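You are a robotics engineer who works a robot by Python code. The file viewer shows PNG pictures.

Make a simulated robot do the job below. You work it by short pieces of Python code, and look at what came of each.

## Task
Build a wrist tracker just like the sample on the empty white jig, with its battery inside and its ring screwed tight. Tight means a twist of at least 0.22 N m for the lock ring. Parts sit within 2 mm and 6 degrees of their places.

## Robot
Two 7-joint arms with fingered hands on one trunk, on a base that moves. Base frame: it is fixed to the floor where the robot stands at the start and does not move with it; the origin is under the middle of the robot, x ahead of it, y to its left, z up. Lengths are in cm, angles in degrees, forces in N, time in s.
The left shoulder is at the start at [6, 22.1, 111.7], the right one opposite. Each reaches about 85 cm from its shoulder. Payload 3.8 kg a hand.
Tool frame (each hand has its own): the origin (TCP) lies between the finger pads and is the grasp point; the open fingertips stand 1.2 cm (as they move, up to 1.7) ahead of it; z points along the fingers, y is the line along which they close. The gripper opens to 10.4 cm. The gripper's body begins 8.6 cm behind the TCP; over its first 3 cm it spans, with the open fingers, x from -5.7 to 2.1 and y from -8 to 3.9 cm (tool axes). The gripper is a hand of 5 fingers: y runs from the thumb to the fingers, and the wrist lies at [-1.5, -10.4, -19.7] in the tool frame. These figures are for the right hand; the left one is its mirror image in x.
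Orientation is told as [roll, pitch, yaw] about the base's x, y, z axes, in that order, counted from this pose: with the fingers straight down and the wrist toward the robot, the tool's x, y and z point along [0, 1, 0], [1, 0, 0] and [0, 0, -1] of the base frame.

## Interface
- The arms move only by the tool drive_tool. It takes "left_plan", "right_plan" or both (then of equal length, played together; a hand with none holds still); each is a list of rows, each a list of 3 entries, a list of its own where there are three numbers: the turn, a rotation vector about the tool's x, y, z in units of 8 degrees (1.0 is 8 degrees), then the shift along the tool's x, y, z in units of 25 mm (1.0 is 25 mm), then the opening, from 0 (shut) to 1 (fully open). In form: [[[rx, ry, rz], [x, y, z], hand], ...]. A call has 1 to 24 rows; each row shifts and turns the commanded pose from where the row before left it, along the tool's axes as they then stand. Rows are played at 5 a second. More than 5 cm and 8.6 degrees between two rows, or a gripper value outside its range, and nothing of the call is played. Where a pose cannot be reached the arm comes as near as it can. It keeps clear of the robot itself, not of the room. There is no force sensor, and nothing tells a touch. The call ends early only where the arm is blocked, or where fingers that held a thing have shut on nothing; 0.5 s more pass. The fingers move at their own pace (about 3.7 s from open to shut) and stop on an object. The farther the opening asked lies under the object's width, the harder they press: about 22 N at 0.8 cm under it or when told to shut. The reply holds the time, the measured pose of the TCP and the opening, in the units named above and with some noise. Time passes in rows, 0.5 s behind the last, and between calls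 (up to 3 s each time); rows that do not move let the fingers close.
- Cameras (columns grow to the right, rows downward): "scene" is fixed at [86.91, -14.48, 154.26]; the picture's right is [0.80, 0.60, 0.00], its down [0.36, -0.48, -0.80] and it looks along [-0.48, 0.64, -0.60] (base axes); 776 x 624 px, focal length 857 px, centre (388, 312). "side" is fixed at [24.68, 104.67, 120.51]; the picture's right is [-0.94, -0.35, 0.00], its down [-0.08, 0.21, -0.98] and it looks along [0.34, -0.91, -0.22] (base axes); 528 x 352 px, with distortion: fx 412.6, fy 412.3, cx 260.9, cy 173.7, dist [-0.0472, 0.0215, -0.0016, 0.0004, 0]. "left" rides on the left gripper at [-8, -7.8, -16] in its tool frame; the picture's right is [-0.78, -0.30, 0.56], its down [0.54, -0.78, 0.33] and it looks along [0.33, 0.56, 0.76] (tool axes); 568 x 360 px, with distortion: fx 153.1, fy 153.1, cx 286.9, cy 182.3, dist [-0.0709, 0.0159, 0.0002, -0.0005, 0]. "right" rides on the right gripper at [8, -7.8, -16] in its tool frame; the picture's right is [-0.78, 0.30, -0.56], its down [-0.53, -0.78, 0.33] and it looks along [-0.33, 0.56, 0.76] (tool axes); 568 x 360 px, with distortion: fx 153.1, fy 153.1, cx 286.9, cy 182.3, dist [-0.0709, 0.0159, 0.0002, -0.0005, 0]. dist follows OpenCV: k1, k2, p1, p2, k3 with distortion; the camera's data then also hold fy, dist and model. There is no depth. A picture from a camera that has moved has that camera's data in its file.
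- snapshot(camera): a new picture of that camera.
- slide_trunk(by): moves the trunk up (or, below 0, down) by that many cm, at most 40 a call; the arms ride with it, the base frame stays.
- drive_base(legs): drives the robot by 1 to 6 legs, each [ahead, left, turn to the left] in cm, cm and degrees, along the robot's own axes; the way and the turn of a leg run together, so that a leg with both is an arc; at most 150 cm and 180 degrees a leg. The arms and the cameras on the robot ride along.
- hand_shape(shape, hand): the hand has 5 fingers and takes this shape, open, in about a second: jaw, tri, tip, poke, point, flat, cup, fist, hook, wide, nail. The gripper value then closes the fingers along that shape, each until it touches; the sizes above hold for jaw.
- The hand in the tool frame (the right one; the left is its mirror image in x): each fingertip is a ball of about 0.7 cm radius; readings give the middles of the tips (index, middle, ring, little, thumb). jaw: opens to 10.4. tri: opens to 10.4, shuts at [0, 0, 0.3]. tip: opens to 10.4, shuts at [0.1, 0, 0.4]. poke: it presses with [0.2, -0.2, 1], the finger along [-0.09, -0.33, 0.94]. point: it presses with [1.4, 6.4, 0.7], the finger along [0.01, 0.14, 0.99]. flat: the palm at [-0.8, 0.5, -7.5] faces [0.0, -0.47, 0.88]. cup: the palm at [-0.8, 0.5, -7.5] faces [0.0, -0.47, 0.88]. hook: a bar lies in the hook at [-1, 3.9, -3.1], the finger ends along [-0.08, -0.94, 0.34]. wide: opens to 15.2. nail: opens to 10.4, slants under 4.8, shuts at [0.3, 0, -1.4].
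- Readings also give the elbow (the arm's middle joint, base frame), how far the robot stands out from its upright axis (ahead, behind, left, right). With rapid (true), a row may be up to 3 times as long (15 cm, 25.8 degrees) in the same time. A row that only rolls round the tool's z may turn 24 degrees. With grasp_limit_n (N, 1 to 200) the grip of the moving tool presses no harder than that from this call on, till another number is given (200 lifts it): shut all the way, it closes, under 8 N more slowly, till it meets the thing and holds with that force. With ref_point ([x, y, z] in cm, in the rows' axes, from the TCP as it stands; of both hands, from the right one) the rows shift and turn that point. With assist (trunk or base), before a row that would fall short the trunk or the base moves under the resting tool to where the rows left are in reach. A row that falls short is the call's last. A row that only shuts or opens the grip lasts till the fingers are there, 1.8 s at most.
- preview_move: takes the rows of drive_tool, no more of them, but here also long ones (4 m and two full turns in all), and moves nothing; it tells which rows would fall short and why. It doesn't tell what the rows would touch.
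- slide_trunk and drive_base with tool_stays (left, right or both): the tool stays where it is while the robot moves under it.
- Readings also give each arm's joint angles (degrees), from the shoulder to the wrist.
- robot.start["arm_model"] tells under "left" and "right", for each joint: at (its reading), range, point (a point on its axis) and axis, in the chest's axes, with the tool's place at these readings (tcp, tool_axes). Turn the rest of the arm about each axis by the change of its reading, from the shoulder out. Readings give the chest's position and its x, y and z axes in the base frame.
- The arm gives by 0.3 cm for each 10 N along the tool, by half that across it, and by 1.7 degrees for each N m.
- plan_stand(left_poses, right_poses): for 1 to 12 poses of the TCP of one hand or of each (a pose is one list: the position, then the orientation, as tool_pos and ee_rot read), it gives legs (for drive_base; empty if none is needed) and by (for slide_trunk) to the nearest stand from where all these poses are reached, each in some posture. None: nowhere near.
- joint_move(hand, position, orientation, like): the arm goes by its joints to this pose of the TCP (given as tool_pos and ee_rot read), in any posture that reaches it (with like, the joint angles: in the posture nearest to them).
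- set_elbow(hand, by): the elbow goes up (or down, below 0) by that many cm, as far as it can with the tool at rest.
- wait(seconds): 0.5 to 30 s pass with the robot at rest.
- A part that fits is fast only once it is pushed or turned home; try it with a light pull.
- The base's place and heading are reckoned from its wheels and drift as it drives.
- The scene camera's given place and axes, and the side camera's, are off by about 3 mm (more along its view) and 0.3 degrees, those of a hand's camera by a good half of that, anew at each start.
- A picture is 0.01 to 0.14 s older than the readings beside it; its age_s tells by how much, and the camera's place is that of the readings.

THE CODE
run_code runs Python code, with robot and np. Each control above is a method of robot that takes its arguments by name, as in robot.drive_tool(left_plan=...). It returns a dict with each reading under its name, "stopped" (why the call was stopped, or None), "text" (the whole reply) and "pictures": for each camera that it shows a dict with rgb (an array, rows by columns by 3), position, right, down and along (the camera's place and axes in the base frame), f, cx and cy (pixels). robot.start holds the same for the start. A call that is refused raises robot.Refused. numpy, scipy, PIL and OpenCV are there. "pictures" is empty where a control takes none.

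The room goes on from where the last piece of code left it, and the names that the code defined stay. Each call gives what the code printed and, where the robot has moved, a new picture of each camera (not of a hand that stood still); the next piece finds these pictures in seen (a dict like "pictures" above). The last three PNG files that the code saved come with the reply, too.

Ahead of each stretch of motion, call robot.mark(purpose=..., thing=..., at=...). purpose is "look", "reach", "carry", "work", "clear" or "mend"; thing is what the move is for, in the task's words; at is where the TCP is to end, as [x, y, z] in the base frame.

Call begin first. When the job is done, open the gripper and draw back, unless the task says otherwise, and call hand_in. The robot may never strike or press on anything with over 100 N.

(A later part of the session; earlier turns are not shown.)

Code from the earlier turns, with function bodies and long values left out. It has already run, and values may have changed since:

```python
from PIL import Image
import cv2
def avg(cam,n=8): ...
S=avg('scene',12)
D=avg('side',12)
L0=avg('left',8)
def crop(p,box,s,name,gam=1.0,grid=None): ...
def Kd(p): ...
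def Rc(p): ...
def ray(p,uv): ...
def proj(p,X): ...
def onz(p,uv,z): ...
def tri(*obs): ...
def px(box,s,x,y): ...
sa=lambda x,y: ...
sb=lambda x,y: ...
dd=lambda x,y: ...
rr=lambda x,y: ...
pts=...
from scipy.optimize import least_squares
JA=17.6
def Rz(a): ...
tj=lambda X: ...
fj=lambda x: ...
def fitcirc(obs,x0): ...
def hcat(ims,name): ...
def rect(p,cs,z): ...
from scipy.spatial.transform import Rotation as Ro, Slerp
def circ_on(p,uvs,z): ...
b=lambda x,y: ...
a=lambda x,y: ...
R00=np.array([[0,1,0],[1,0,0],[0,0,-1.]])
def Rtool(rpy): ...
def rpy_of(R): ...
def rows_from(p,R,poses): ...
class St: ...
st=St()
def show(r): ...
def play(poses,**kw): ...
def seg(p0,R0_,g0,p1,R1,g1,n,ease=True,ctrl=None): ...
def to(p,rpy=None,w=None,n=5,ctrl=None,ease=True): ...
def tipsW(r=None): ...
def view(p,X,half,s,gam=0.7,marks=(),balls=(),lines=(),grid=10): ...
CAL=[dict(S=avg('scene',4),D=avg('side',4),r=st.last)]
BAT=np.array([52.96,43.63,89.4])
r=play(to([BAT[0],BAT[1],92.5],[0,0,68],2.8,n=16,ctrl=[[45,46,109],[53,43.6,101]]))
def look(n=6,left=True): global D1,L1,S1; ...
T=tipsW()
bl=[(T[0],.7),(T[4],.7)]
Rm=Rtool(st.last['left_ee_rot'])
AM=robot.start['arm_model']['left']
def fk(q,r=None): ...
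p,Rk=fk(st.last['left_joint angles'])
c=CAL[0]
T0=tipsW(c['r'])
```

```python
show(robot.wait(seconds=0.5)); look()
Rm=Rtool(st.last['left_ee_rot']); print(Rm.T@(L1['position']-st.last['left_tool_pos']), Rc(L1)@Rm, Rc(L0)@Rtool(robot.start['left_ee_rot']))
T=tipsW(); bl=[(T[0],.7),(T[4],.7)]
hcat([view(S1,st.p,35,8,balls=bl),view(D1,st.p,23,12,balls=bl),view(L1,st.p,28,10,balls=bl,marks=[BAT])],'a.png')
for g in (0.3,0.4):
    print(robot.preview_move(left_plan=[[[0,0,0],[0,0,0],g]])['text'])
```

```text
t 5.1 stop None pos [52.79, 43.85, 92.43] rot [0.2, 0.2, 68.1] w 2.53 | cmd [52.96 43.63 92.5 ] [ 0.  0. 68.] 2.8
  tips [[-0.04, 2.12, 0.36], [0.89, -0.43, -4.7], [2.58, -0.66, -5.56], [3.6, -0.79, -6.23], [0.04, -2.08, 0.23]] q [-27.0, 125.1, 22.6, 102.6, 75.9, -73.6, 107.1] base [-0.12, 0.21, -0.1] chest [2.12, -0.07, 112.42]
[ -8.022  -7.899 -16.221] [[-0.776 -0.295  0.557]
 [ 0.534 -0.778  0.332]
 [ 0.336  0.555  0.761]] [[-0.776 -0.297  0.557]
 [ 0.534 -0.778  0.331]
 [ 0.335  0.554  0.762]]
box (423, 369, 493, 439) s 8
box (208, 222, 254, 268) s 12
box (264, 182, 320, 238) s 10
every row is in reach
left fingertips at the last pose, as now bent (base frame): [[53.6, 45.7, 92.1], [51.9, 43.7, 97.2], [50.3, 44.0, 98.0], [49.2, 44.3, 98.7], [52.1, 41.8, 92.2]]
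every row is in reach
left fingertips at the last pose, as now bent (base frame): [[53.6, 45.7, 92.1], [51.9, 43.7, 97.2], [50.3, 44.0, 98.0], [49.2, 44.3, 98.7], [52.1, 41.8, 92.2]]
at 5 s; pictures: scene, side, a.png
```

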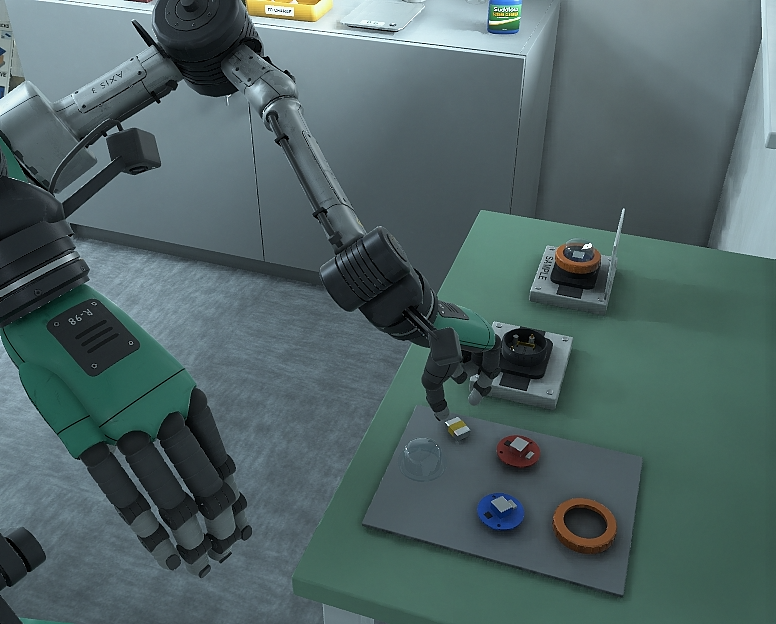

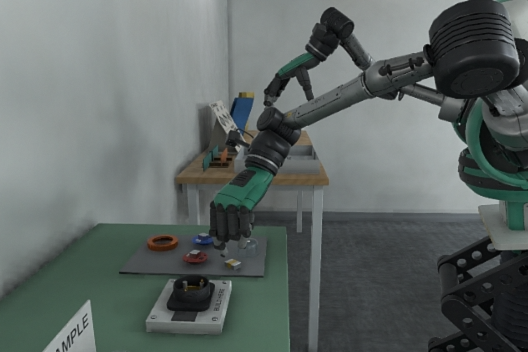

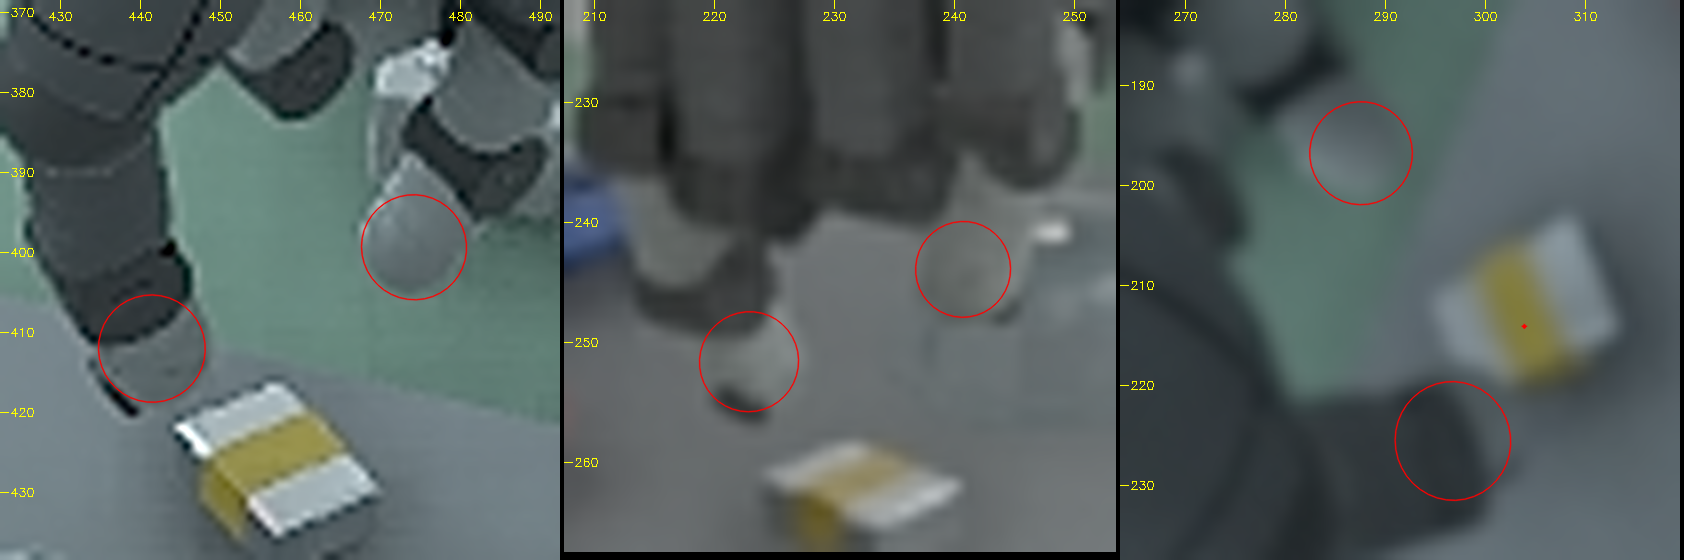

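```python
Rm=Rtool(st.last['left_ee_rot'])
X=tri((S1,np.array([481,389.])),(D1,np.array([218.6,245.])))[0]; print('DIP',Rm.T@(X-st.last['left_tool_pos']))
def sync(rot=False):
    st.p=np.array(st.last['left_tool_pos'],float)
    if rot: st.R=Rtool(st.last['left_ee_rot'])
sync(True)
r=play(to([52.96,43.63,89.62],[0,0,68],None,n=4))
look()
def three(X=None,name='a.png',k=1.0,gam=0.7,tips=True,**kw):
    X=st.p if X is None else np.array(X); T=tipsW(); bl=[(T[0],.7),(T[4],.7)] if tips else []
    hcat([view(S1,X,35*k,8/k,gam,balls=bl,**kw),view(D1,X,23*k,12/k,gam,balls=bl,**kw),view(L1,X,28*k,10/k,gam,balls=bl,**kw)],name)
three()
```

```text
DIP [-0.278  2.782 -0.991]
t 6.3 stop None pos [53.08, 43.44, 89.69] rot [0.0, -0.2, 68.0] w 2.62 | cmd [52.96 43.63 89.62] [ 0.  0. 68.] 2.8
  tips [[-0.04, 2.12, 0.36], [0.89, -0.43, -4.7], [2.58, -0.66, -5.56], [3.6, -0.79, -6.23], [0.04, -2.22, 0.29]] q [-31.2, 126.1, 22.6, 102.4, 73.7, -70.9, 110.7] base [-0.12, 0.21, -0.1] chest [2.09, -0.1, 112.42]
box (421, 389, 491, 459) s 8.0
box (208, 237, 254, 283) s 12.0
box (262, 183, 318, 239) s 10.0
at 6 s; pictures: scene, left, side, a.png
```

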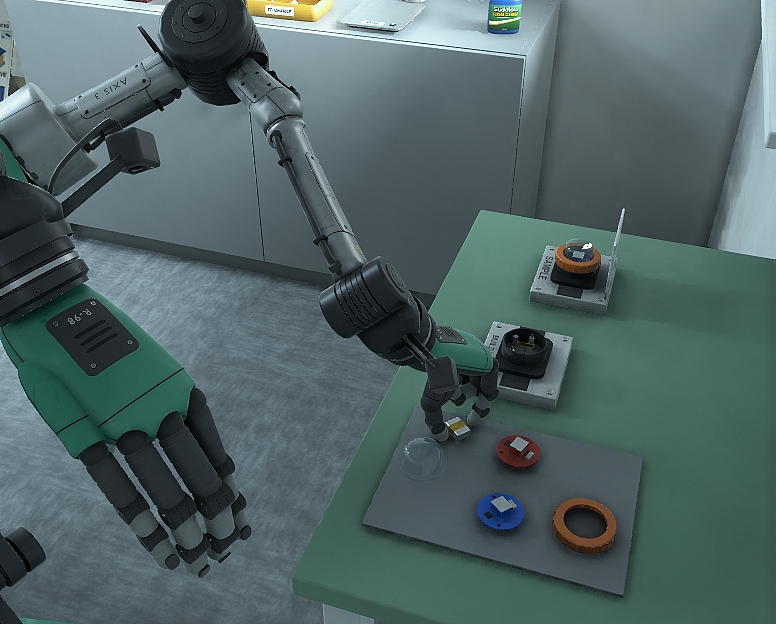

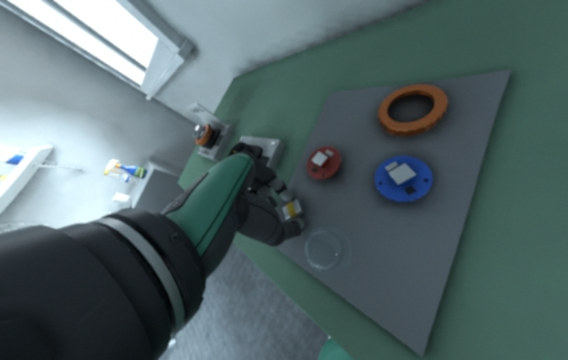

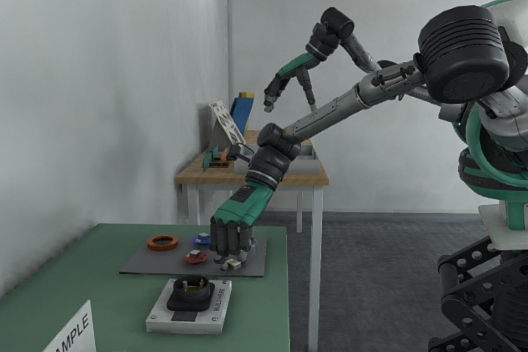

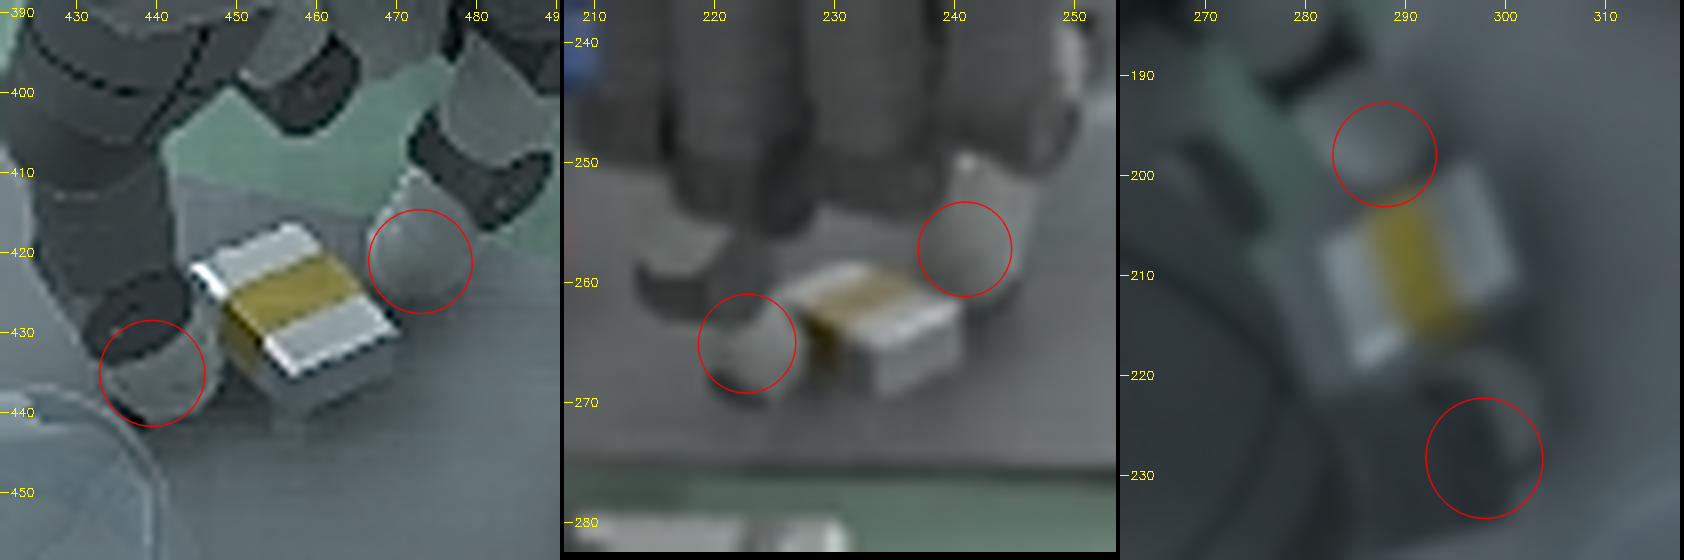

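```python
st.p=np.array([53.13,43.41,89.69]); st.R=Rtool([0,0,68])@Rtool([0.2,0.2,68.1]).T@Rtool([0,0,68])
P_=to([52.98,43.60,89.53],[0,0,68],None,n=1)
P_+= [(P_[-1][0],P_[-1][1],0.0)]*2
r=play(P_,grasp_limit_n=6)
look(); three()
```

```text
t 8.0 stop None pos [53.02, 43.75, 89.65] rot [0.1, -0.2, 68.2] w 1.46 | cmd [52.98 43.6  89.53] [ 0.  0. 68.] 0.0
  tips [[-0.12, 1.34, 0.42], [0.78, -0.29, -5.38], [2.53, -0.67, -6.1], [3.59, -0.81, -6.66], [-0.02, -1.48, 0.32]] q [-31.0, 125.7, 22.3, 102.3, 73.6, -70.9, 110.4] base [-0.12, 0.21, -0.1] chest [2.07, -0.08, 112.42]
box (421, 390, 491, 460) s 8.0
box (208, 237, 254, 283) s 12.0
box (264, 183, 320, 239) s 10.0
at 8 s; pictures: scene, left, side, a.png
```

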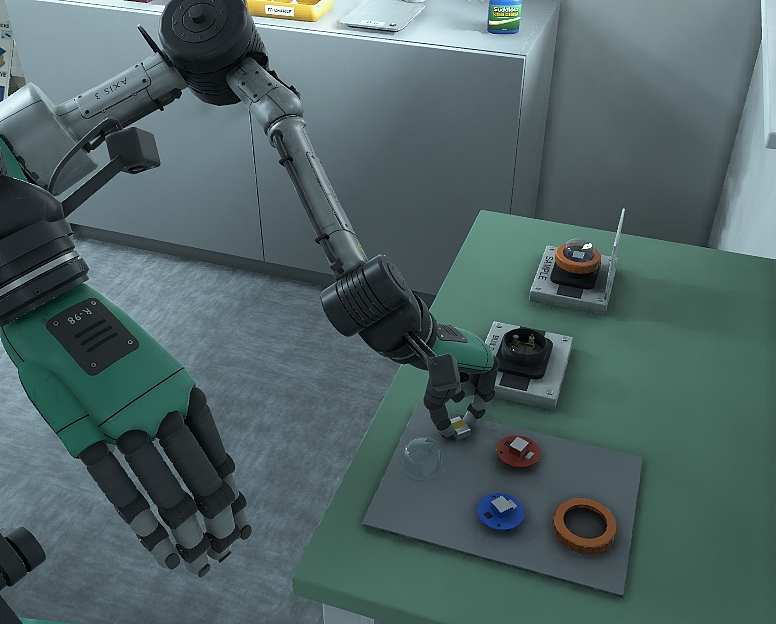

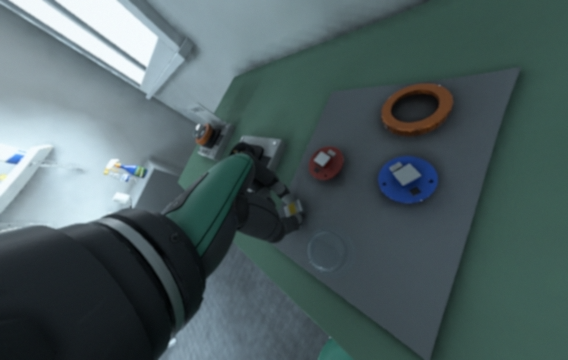

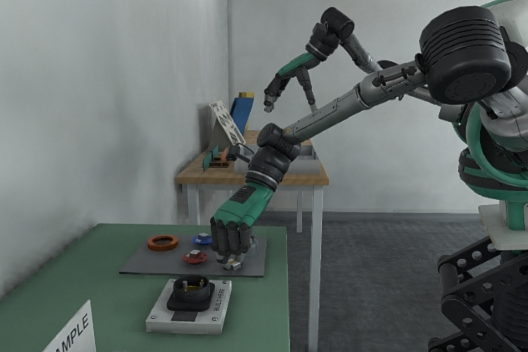

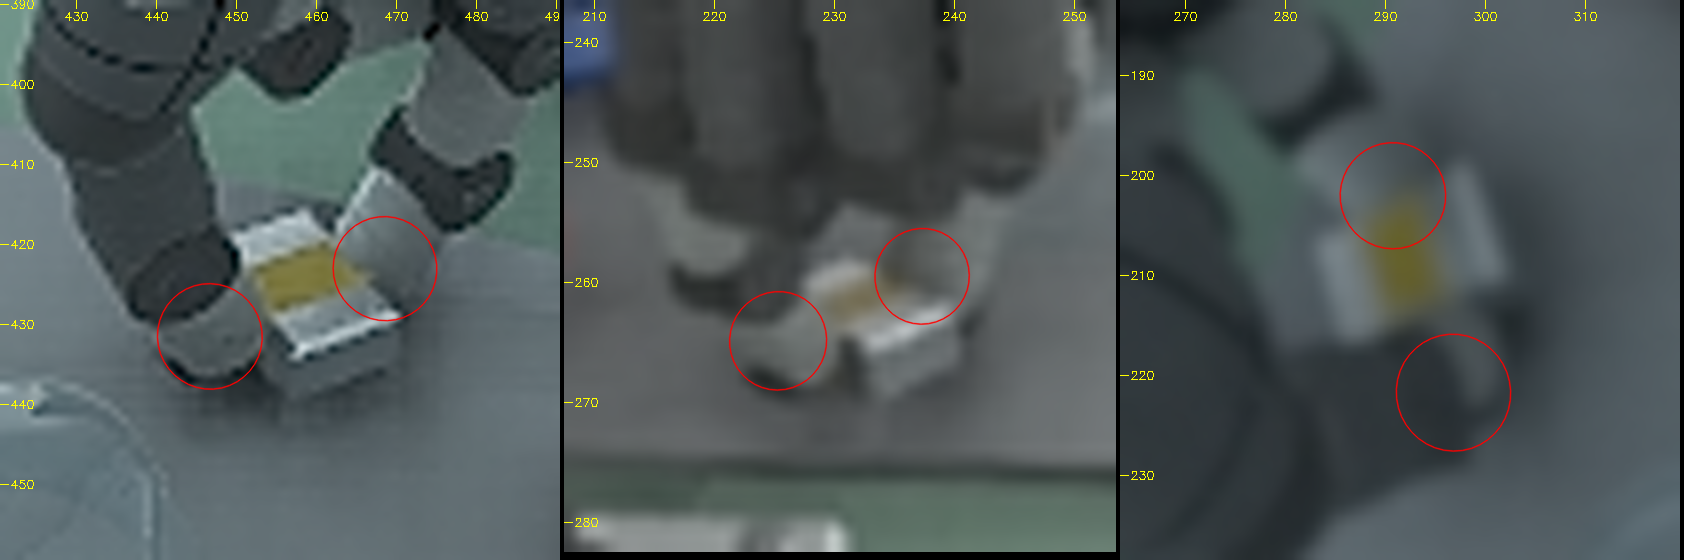

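```python
CASE=np.array([53.04,57.70,92.22])
robot.mark(purpose='carry',thing='battery',at=[53.04,57.70,92.4])
r=play(to([CASE[0]+0.05,CASE[1]+0.03,94.0],[0,0,19],None,n=14,ctrl=[[52.98,43.6,97.5],[53,56,97.5]]))
look(); three(st.p-[0,0,1],tips=False)
Image.fromarray(view(S1,st.p-[0,0,0.7],32,16,0.55,grid=5)).save('b.png')
hcat([view(D1,st.p-[0,0,0.9],20,18,0.55,grid=5),view(L1,st.p-[0,0,0.9],22,16,0.55,grid=5)],'c.png')
```

```text
t 11.5 stop None pos [53.06, 57.9, 94.05] rot [0.1, -0.2, 19.2] w 1.26 | cmd [53.09 57.73 94.  ] [ 0.  0. 19.] 0.0
  tips [[-0.12, 1.19, 0.45], [0.83, -0.25, -5.86], [2.5, -0.42, -6.64], [3.73, -0.46, -7.13], [-0.08, -1.44, 0.33]] q [-6.9, 97.1, 13.6, 85.0, 84.8, -51.7, 20.5] base [-0.12, 0.21, -0.1] chest [2.12, -0.07, 112.42]
box (490, 300, 560, 370) s 8.0
box (166, 254, 212, 300) s 12.0
box (267, 182, 323, 238) s 10.0
box (493, 301, 557, 365) s 16
box (169, 256, 209, 296) s 18
box (273, 188, 317, 232) s 16
at 12 s; pictures: scene, left, side, a.png, b.png, c.png
```

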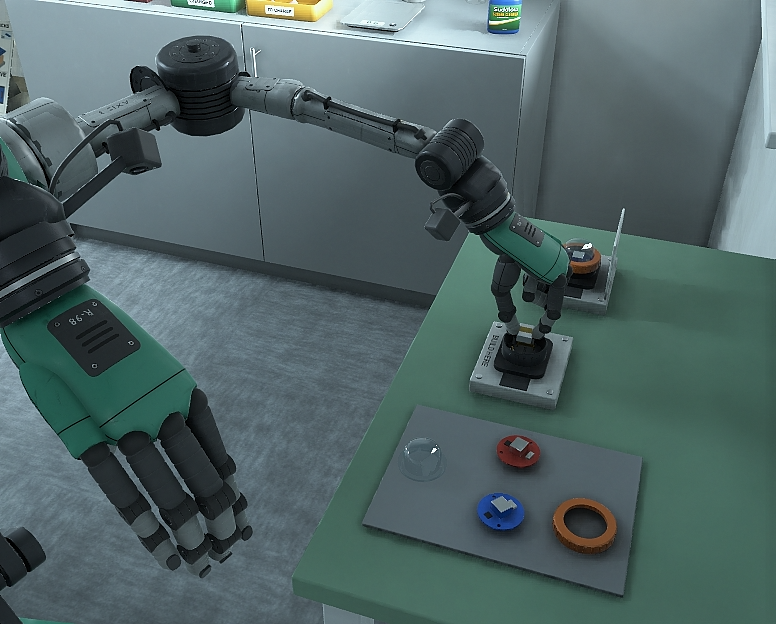

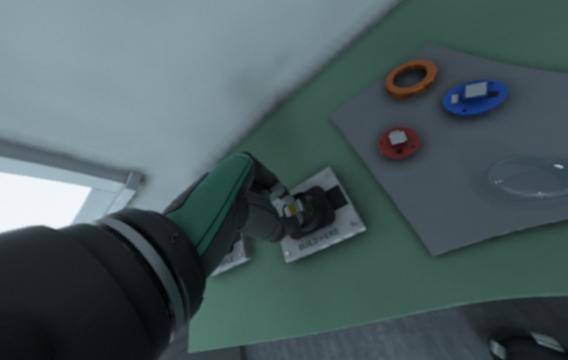

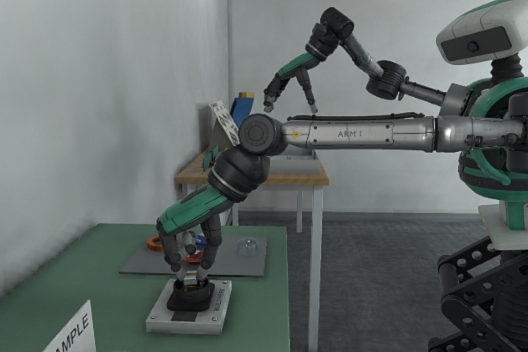

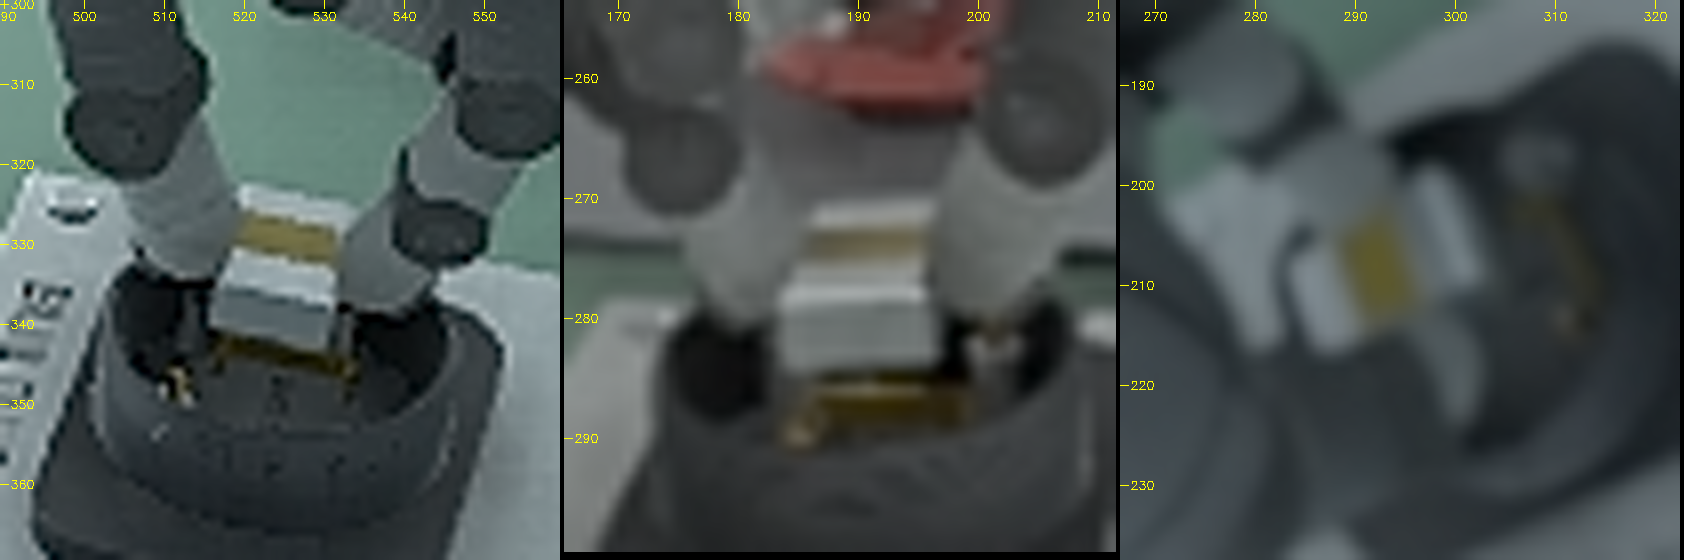

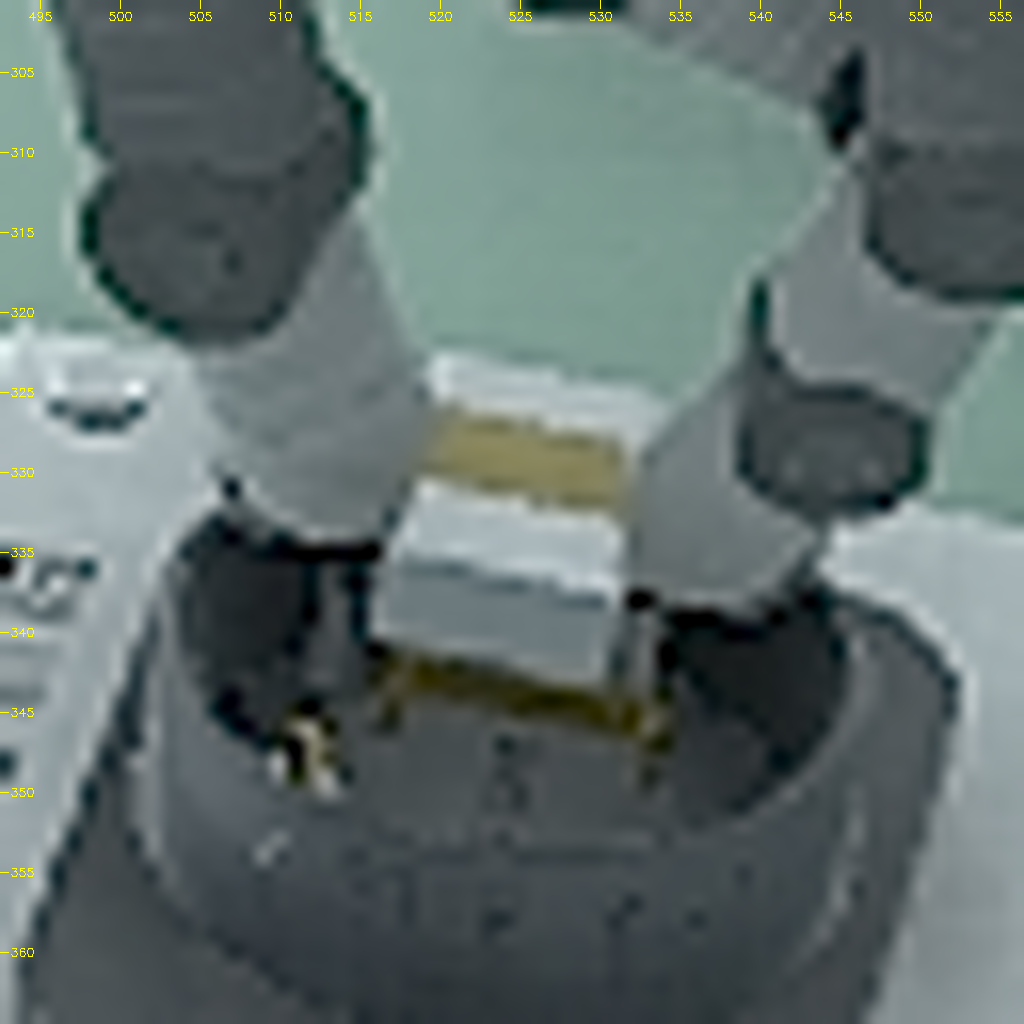

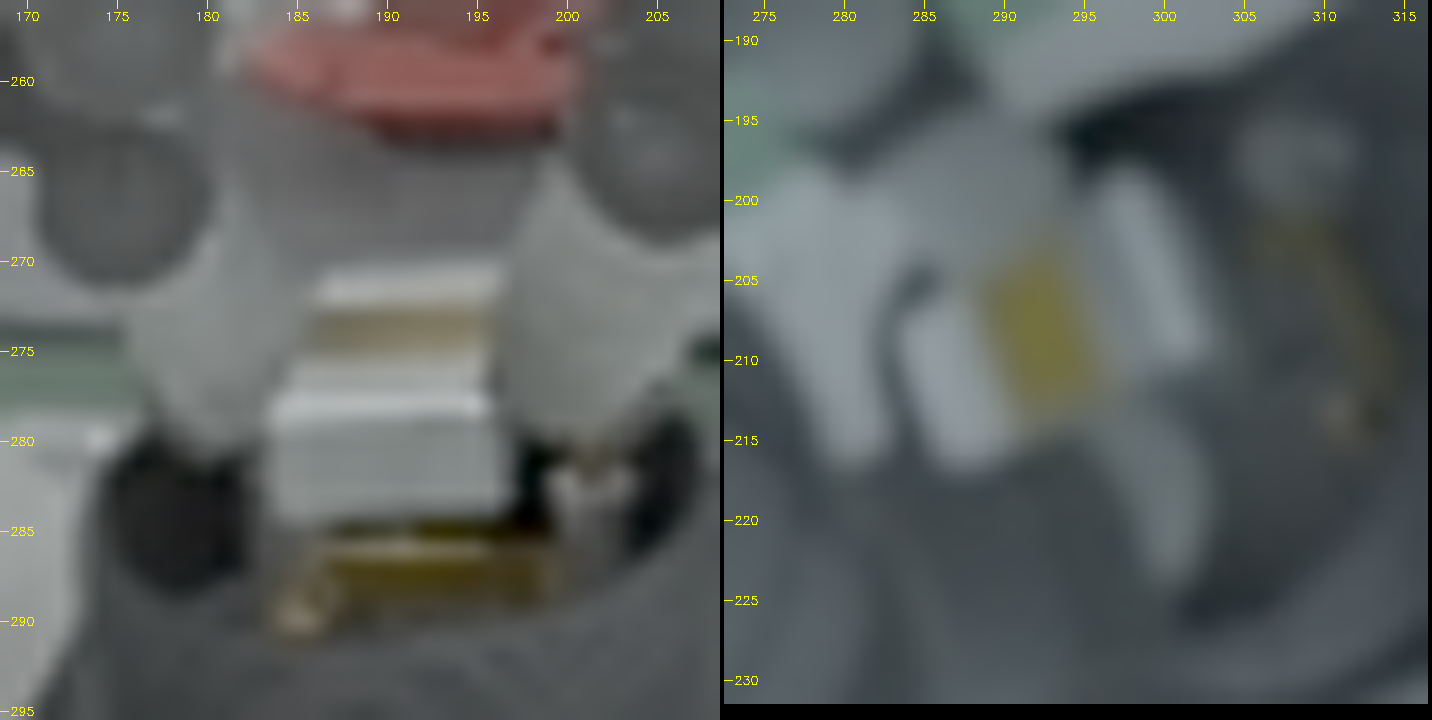

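```python
def fixD(p):
    p['cx']=260.9+0.85; return p
fixD(D); fixD(D1)
for k in ['jigFL','jigFR','jigNL','jigNR','scrFL','scrFR','scrNL','pinN']:
    X,e=tri(*pts[k]); print(k,tj(X),e)
a=lambda x,y:px((495,320),18,x,y); b=lambda x,y:px((165,268),20,x,y)
print('pinN',tj(tri((S,a(308,473)),(D,b(740,240)))[0]),'pinF',tj(tri((S,a(672,260)),(D,b(415,440)))[0]))
obs=[(S,a(*q)) for q in [(140,340),(210,232),(350,163),(520,145),(700,180),(860,275),(940,410),(880,540),(750,615),(600,637),(430,612),(280,540),(180,450)]]+[(D,b(*q)) for q in [(178,330),(260,225),(420,160),(600,135),(760,160),(872,265),(810,380),(650,450),(400,470),(240,430)]]
q,e=fitcirc(obs,[53,57.7,92,2.6]); print(q,tj(q[:3]),e)
a=lambda x,y:px((493,301),16,x,y); b=lambda x,y:px((169,256),18,x,y)
ob=[(S1,a(433,350),(-1,1,1)),(S1,a(672,398),(1,1,1)),(S1,a(622,598),(1,-1,1)),(S1,a(380,552),(-1,-1,1)),(S1,a(370,645),(-1,-1,-1)),(S1,a(612,688),(1,-1,-1)),
(D1,b(268,416),(1,1,1)),(D1,b(510,416),(-1,1,1)),(D1,b(325,270),(1,-1,1)),(D1,b(272,522),(1,1,-1)),(D1,b(515,520),(-1,1,-1))]
def f(q):
    R=Ro.from_euler('xyz',q[3:6],degrees=True).as_matrix()
    return np.concatenate([proj(p,fj(q[:3]+R@(np.array(s)*q[6:9]/2)))[0]-uv for p,uv,s in ob])
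s=least_squares(f,[0,0,93.3,0,0,0,1.6,2.4,.9]); print(s.x,np.abs(s.fun).max())
print('tcp',tj(st.last['left_tool_pos']),'tips',[tj(t) for t in tipsW()[[0,4]]])
def circ(c,r,n=48): return [np.array(c)+r*np.array([np.cos(t),np.sin(t),0]) for t in np.linspace(0,2*np.pi,n)]
def jrect(u,v,z,c=(0,0)): return [fj([c[0]+a*u,c[1]+b*v,z]) for a,b in [(1,1),(1,-1),(-1,-1),(-1,1),(1,1)]]
Image.fromarray(view(L1,[53,57.7,90.5],55,9,0.55,lines=[jrect(4.95,5.92,89.68),circ(CASE,2.52),jrect(.95,1.45,90.8,(-.05,0))])).save('a.png')
```

```text
jigFL [-4.98  5.91 89.68] [array([-0.3, -0. ]), array([-0.3,  0. ])]
jigFR [ 4.93  5.94 89.65] [array([-0.,  0.]), array([-0., -0.])]
jigNL [-4.96 -5.93 89.72] [array([-0., -0.]), array([-0.,  0.])]
jigNR [ 4.96 -5.95 89.67] [array([-0.1,  0. ]), array([-0.1, -0. ])]
scrFL [-4.16  5.13 89.85] [array([0.1, 0. ]), array([ 0.1, -0. ])]
scrFR [ 4.09  5.11 89.81] [array([ 0.4, -0. ]), array([0.3, 0. ])]
scrNL [-4.1  -5.08 89.88] [array([0.3, 0. ]), array([ 0.2, -0. ])]
pinN [-1.27 -1.32 92.12] [array([-0., -0.]), array([-0.,  0.])]
pinN [-1.28 -1.27 92.1 ] pinF [ 0.46  1.73 92.05]
[53.075 57.704 92.225  2.521] [-0.01 -0.04 92.22] 0.09847642638315257
[-0.14   0.21  93.169 -0.708  0.855  3.676  1.786  2.486  0.864] 0.5392306198925496
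tcp [ 0.03  0.15 94.05] tips [array([ 1.23,  0.06, 93.6 ]), array([-1.4 ,  0.03, 93.71])]
box (249, 159, 359, 269) s 9
at 12 s; pictures: a.png
```

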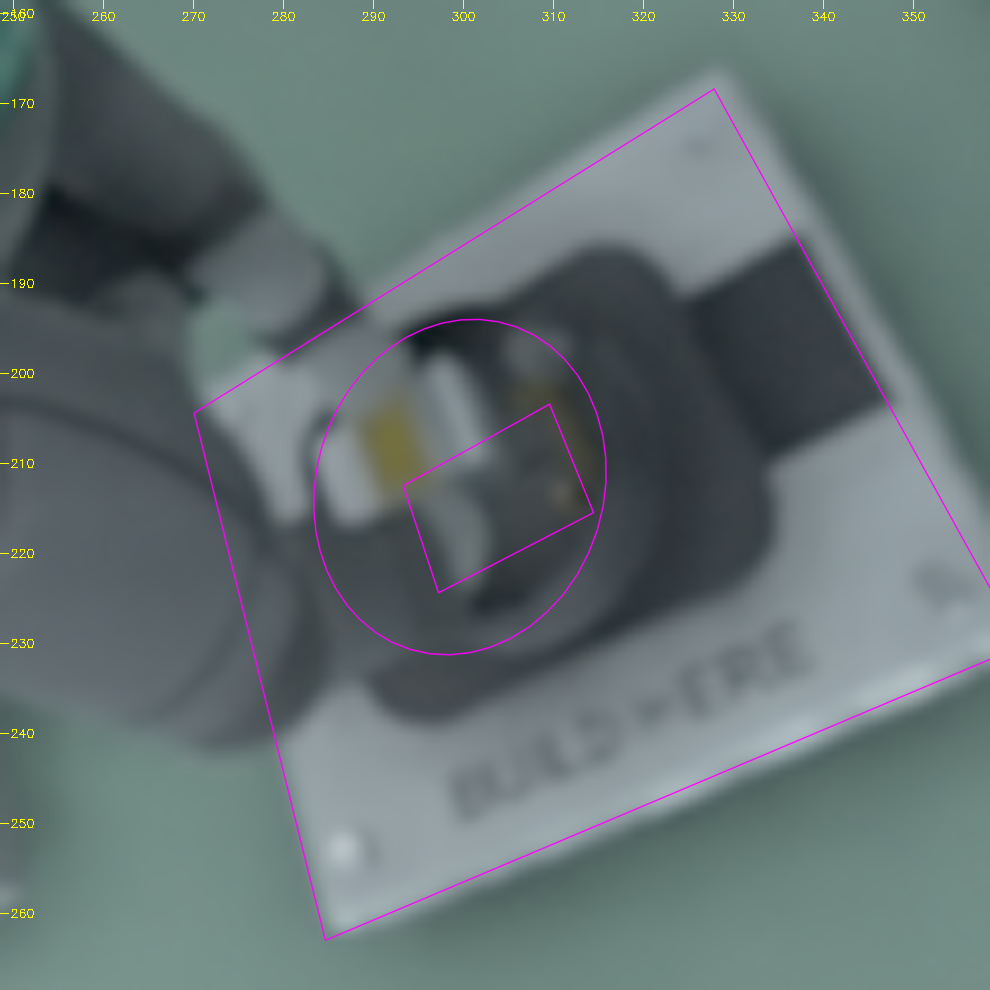

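```python
def look(n=6):
    global S1,D1,L1
    S1=avg('scene',n);D1=fixD(avg('side',n));L1=avg('left',n)
    CAL.append(dict(S=S1,D=D1,L=L1,r=st.last))
def dj(u,v,z): return Rz(JA)@np.array([u,v,z],float)
def boxlines(c,dims,yaw=0):
    out=[]
    for zs in (1,-1):
        out.append([fj(np.array(c)+Rz(yaw)@(np.array([a,b,zs])*dims/2)) for a,b in [(1,1),(1,-1),(-1,-1),(-1,1),(1,1)]])
    return out
off=np.array([-0.14,0.21,93.17])-tj(st.last['left_tool_pos'])
r=play(to(st.p+dj(0.07,-0.1,-1.33),[0,0,17.2],None,n=4))
look(); c=tj(st.last['left_tool_pos'])+off; print('bat',c,'tips',[tj(t) for t in tipsW()[[0,4]]])
bl=boxlines(c,np.array([1.7,2.45,.87]))
hcat([view(S1,fj(c),28,14,0.55,grid=5),view(S1,fj(c),28,14,0.55,grid=5,lines=bl)],'a.png')
hcat([view(D1,fj(c),20,18,0.55,grid=5),view(D1,fj(c),20,18,0.55,grid=5,lines=bl)],'b.png')
```

```text
t 12.8 stop None pos [53.33, 57.57, 92.78] rot [0.1, -0.1, 17.3] w 1.2 | cmd [53.19 57.66 92.67] [ 0.   0.  17.2] 0.0
  tips [[-0.12, 1.19, 0.45], [0.83, -0.25, -5.86], [2.5, -0.42, -6.64], [3.73, -0.46, -7.13], [-0.08, -1.44, 0.33]] q [-9.6, 97.9, 13.6, 84.6, 86.8, -48.9, 18.4] base [-0.12, 0.21, -0.1] chest [2.12, -0.06, 112.42]
bat [ 0.02 -0.19 91.9 ] tips [array([ 1.38, -0.37, 92.33]), array([-1.25, -0.32, 92.45])]
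box (496, 315, 552, 371) s 14
box (496, 315, 552, 371) s 14
box (171, 263, 211, 303) s 18
box (171, 263, 211, 303) s 18
at 13 s; pictures: scene, left, side, a.png, b.png
```

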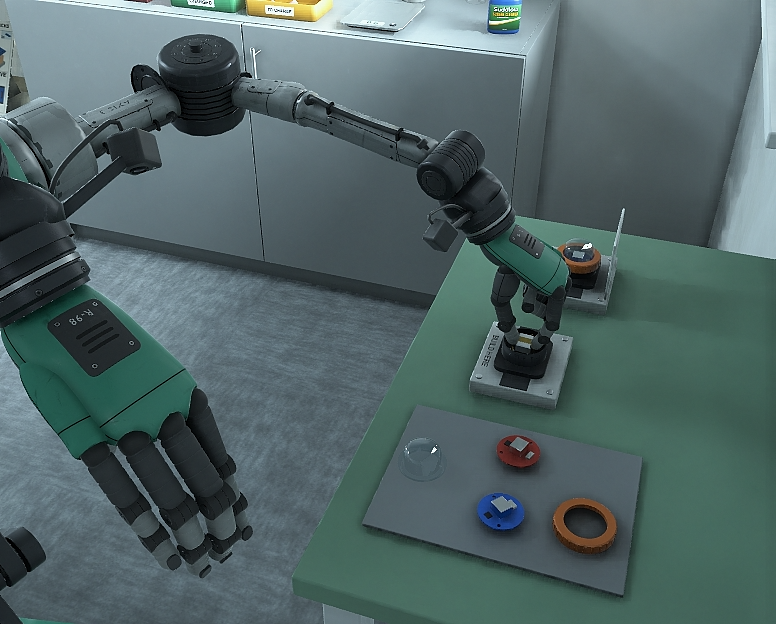

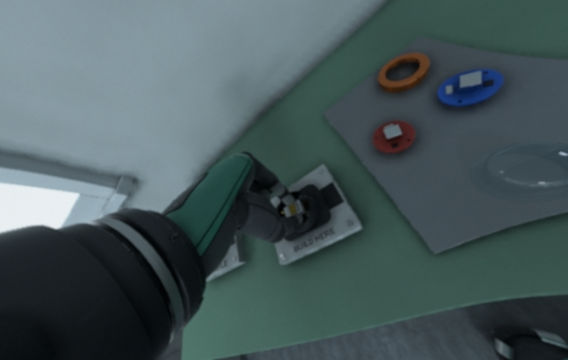

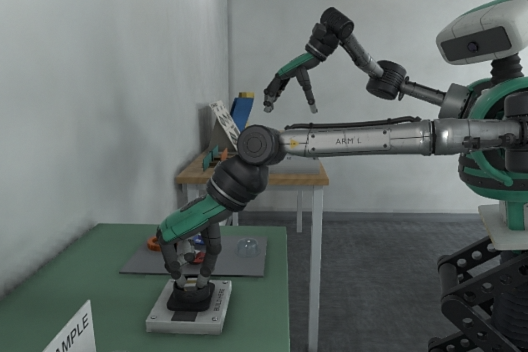

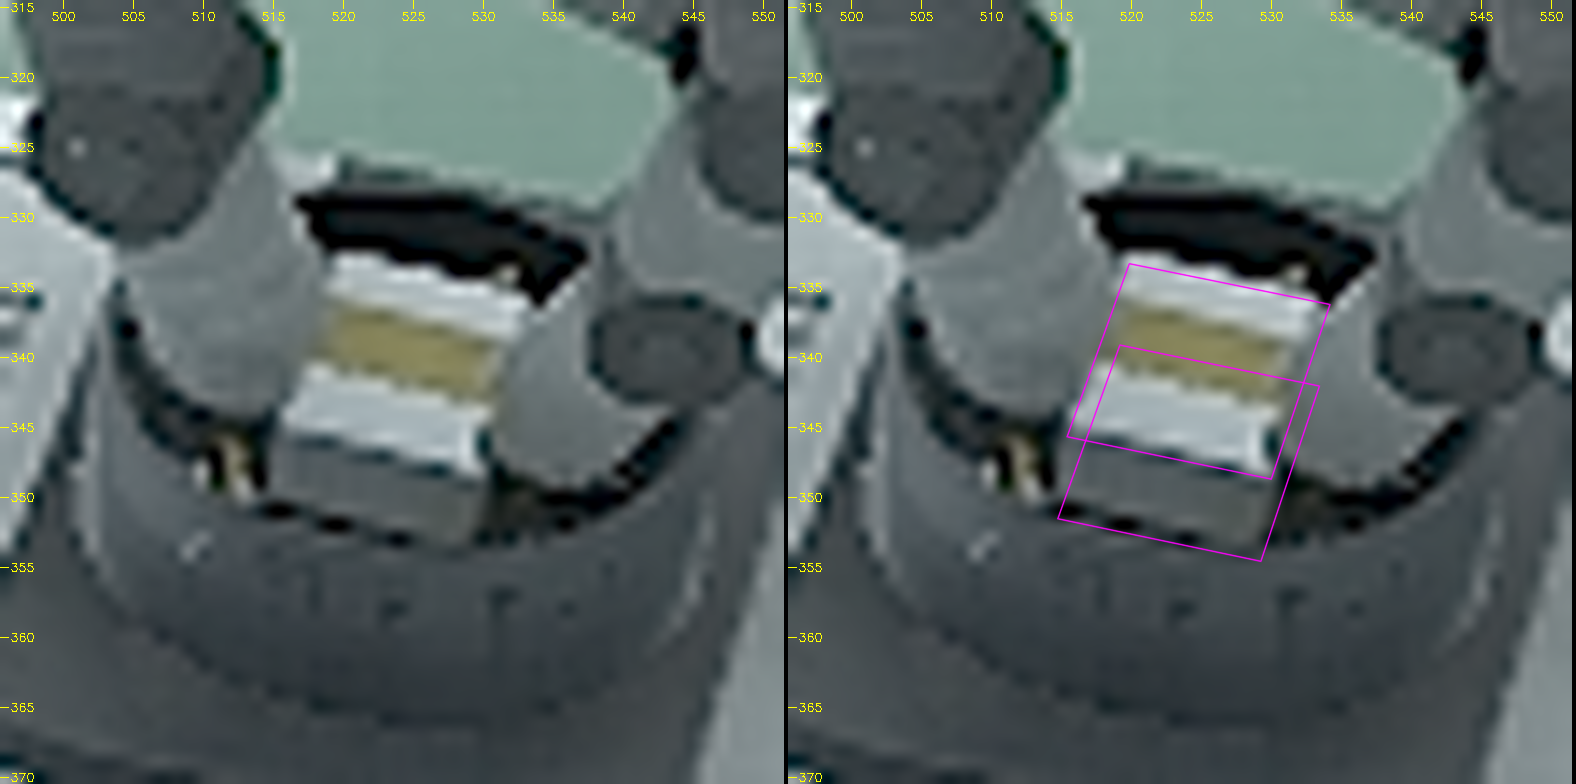

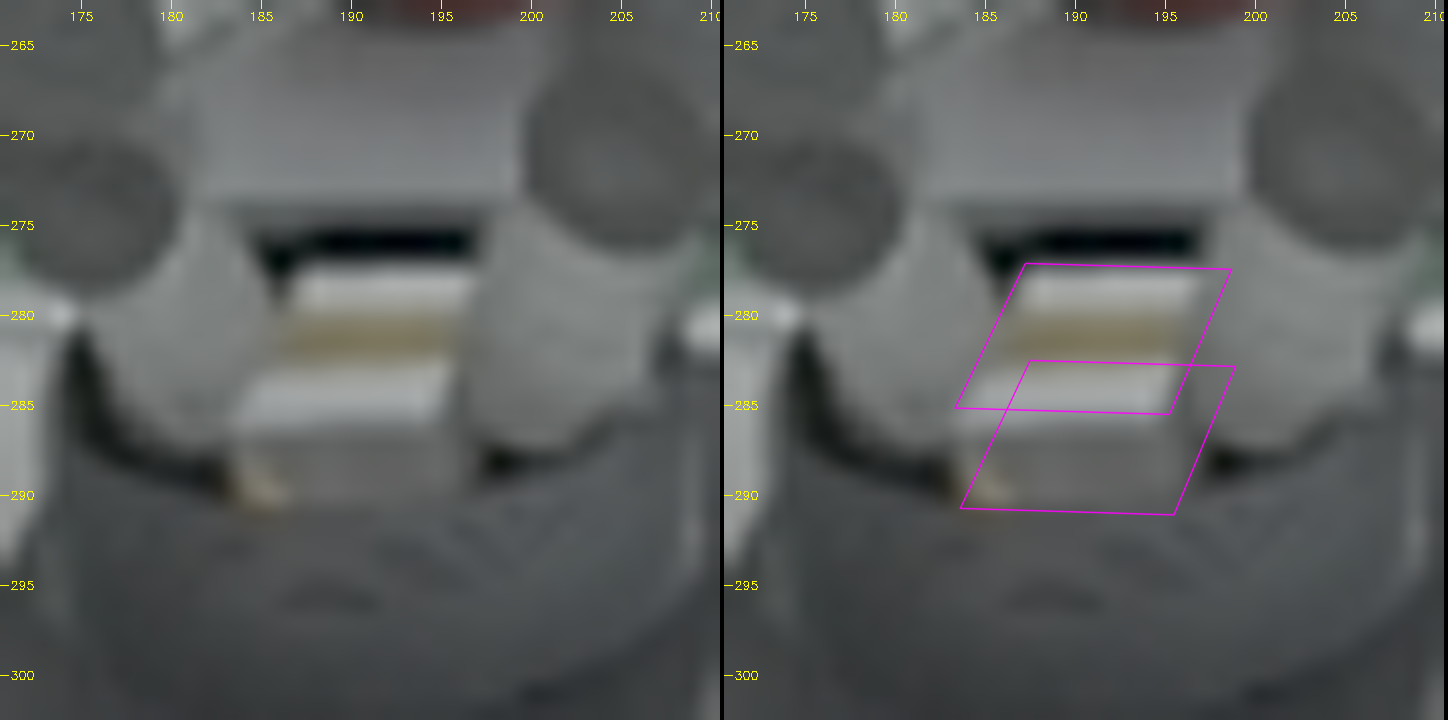

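```python
robot.mark(purpose='clear',thing='battery',at=list(st.p))
r=play([(st.p,st.R,2.0/10.4)]*2)
look()
bl=boxlines([-0.04,-0.02,90.93],np.array([1.7,2.45,.87]))[:1]
hcat([view(S1,fj(c),28,14,0.55,grid=5),view(S1,fj(c),28,14,0.55,grid=5,lines=bl)],'a.png')
hcat([view(D1,fj(c),20,18,0.55,grid=5,lines=bl),view(L1,fj(c),22,16,0.55,grid=5,lines=bl)],'b.png')
```

```text
t 14.3 stop None pos [53.28, 57.74, 92.71] rot [0.1, -0.1, 17.3] w 2.23 | cmd [53.19 57.66 92.67] [ 0.   0.  17.2] 2.0
  tips [[0.0, 1.55, 0.33], [0.83, -0.25, -5.86], [2.5, -0.42, -6.64], [3.73, -0.46, -7.13], [-0.07, -1.72, 0.22]] q [-9.7, 97.9, 13.7, 84.5, 86.9, -48.8, 18.3] base [-0.12, 0.21, -0.1] chest [2.15, -0.03, 112.41]
box (496, 315, 552, 371) s 14
box (496, 315, 552, 371) s 14
box (171, 263, 211, 303) s 18
box (272, 189, 316, 233) s 16
at 14 s; pictures: scene, left, side, a.png, b.png
```

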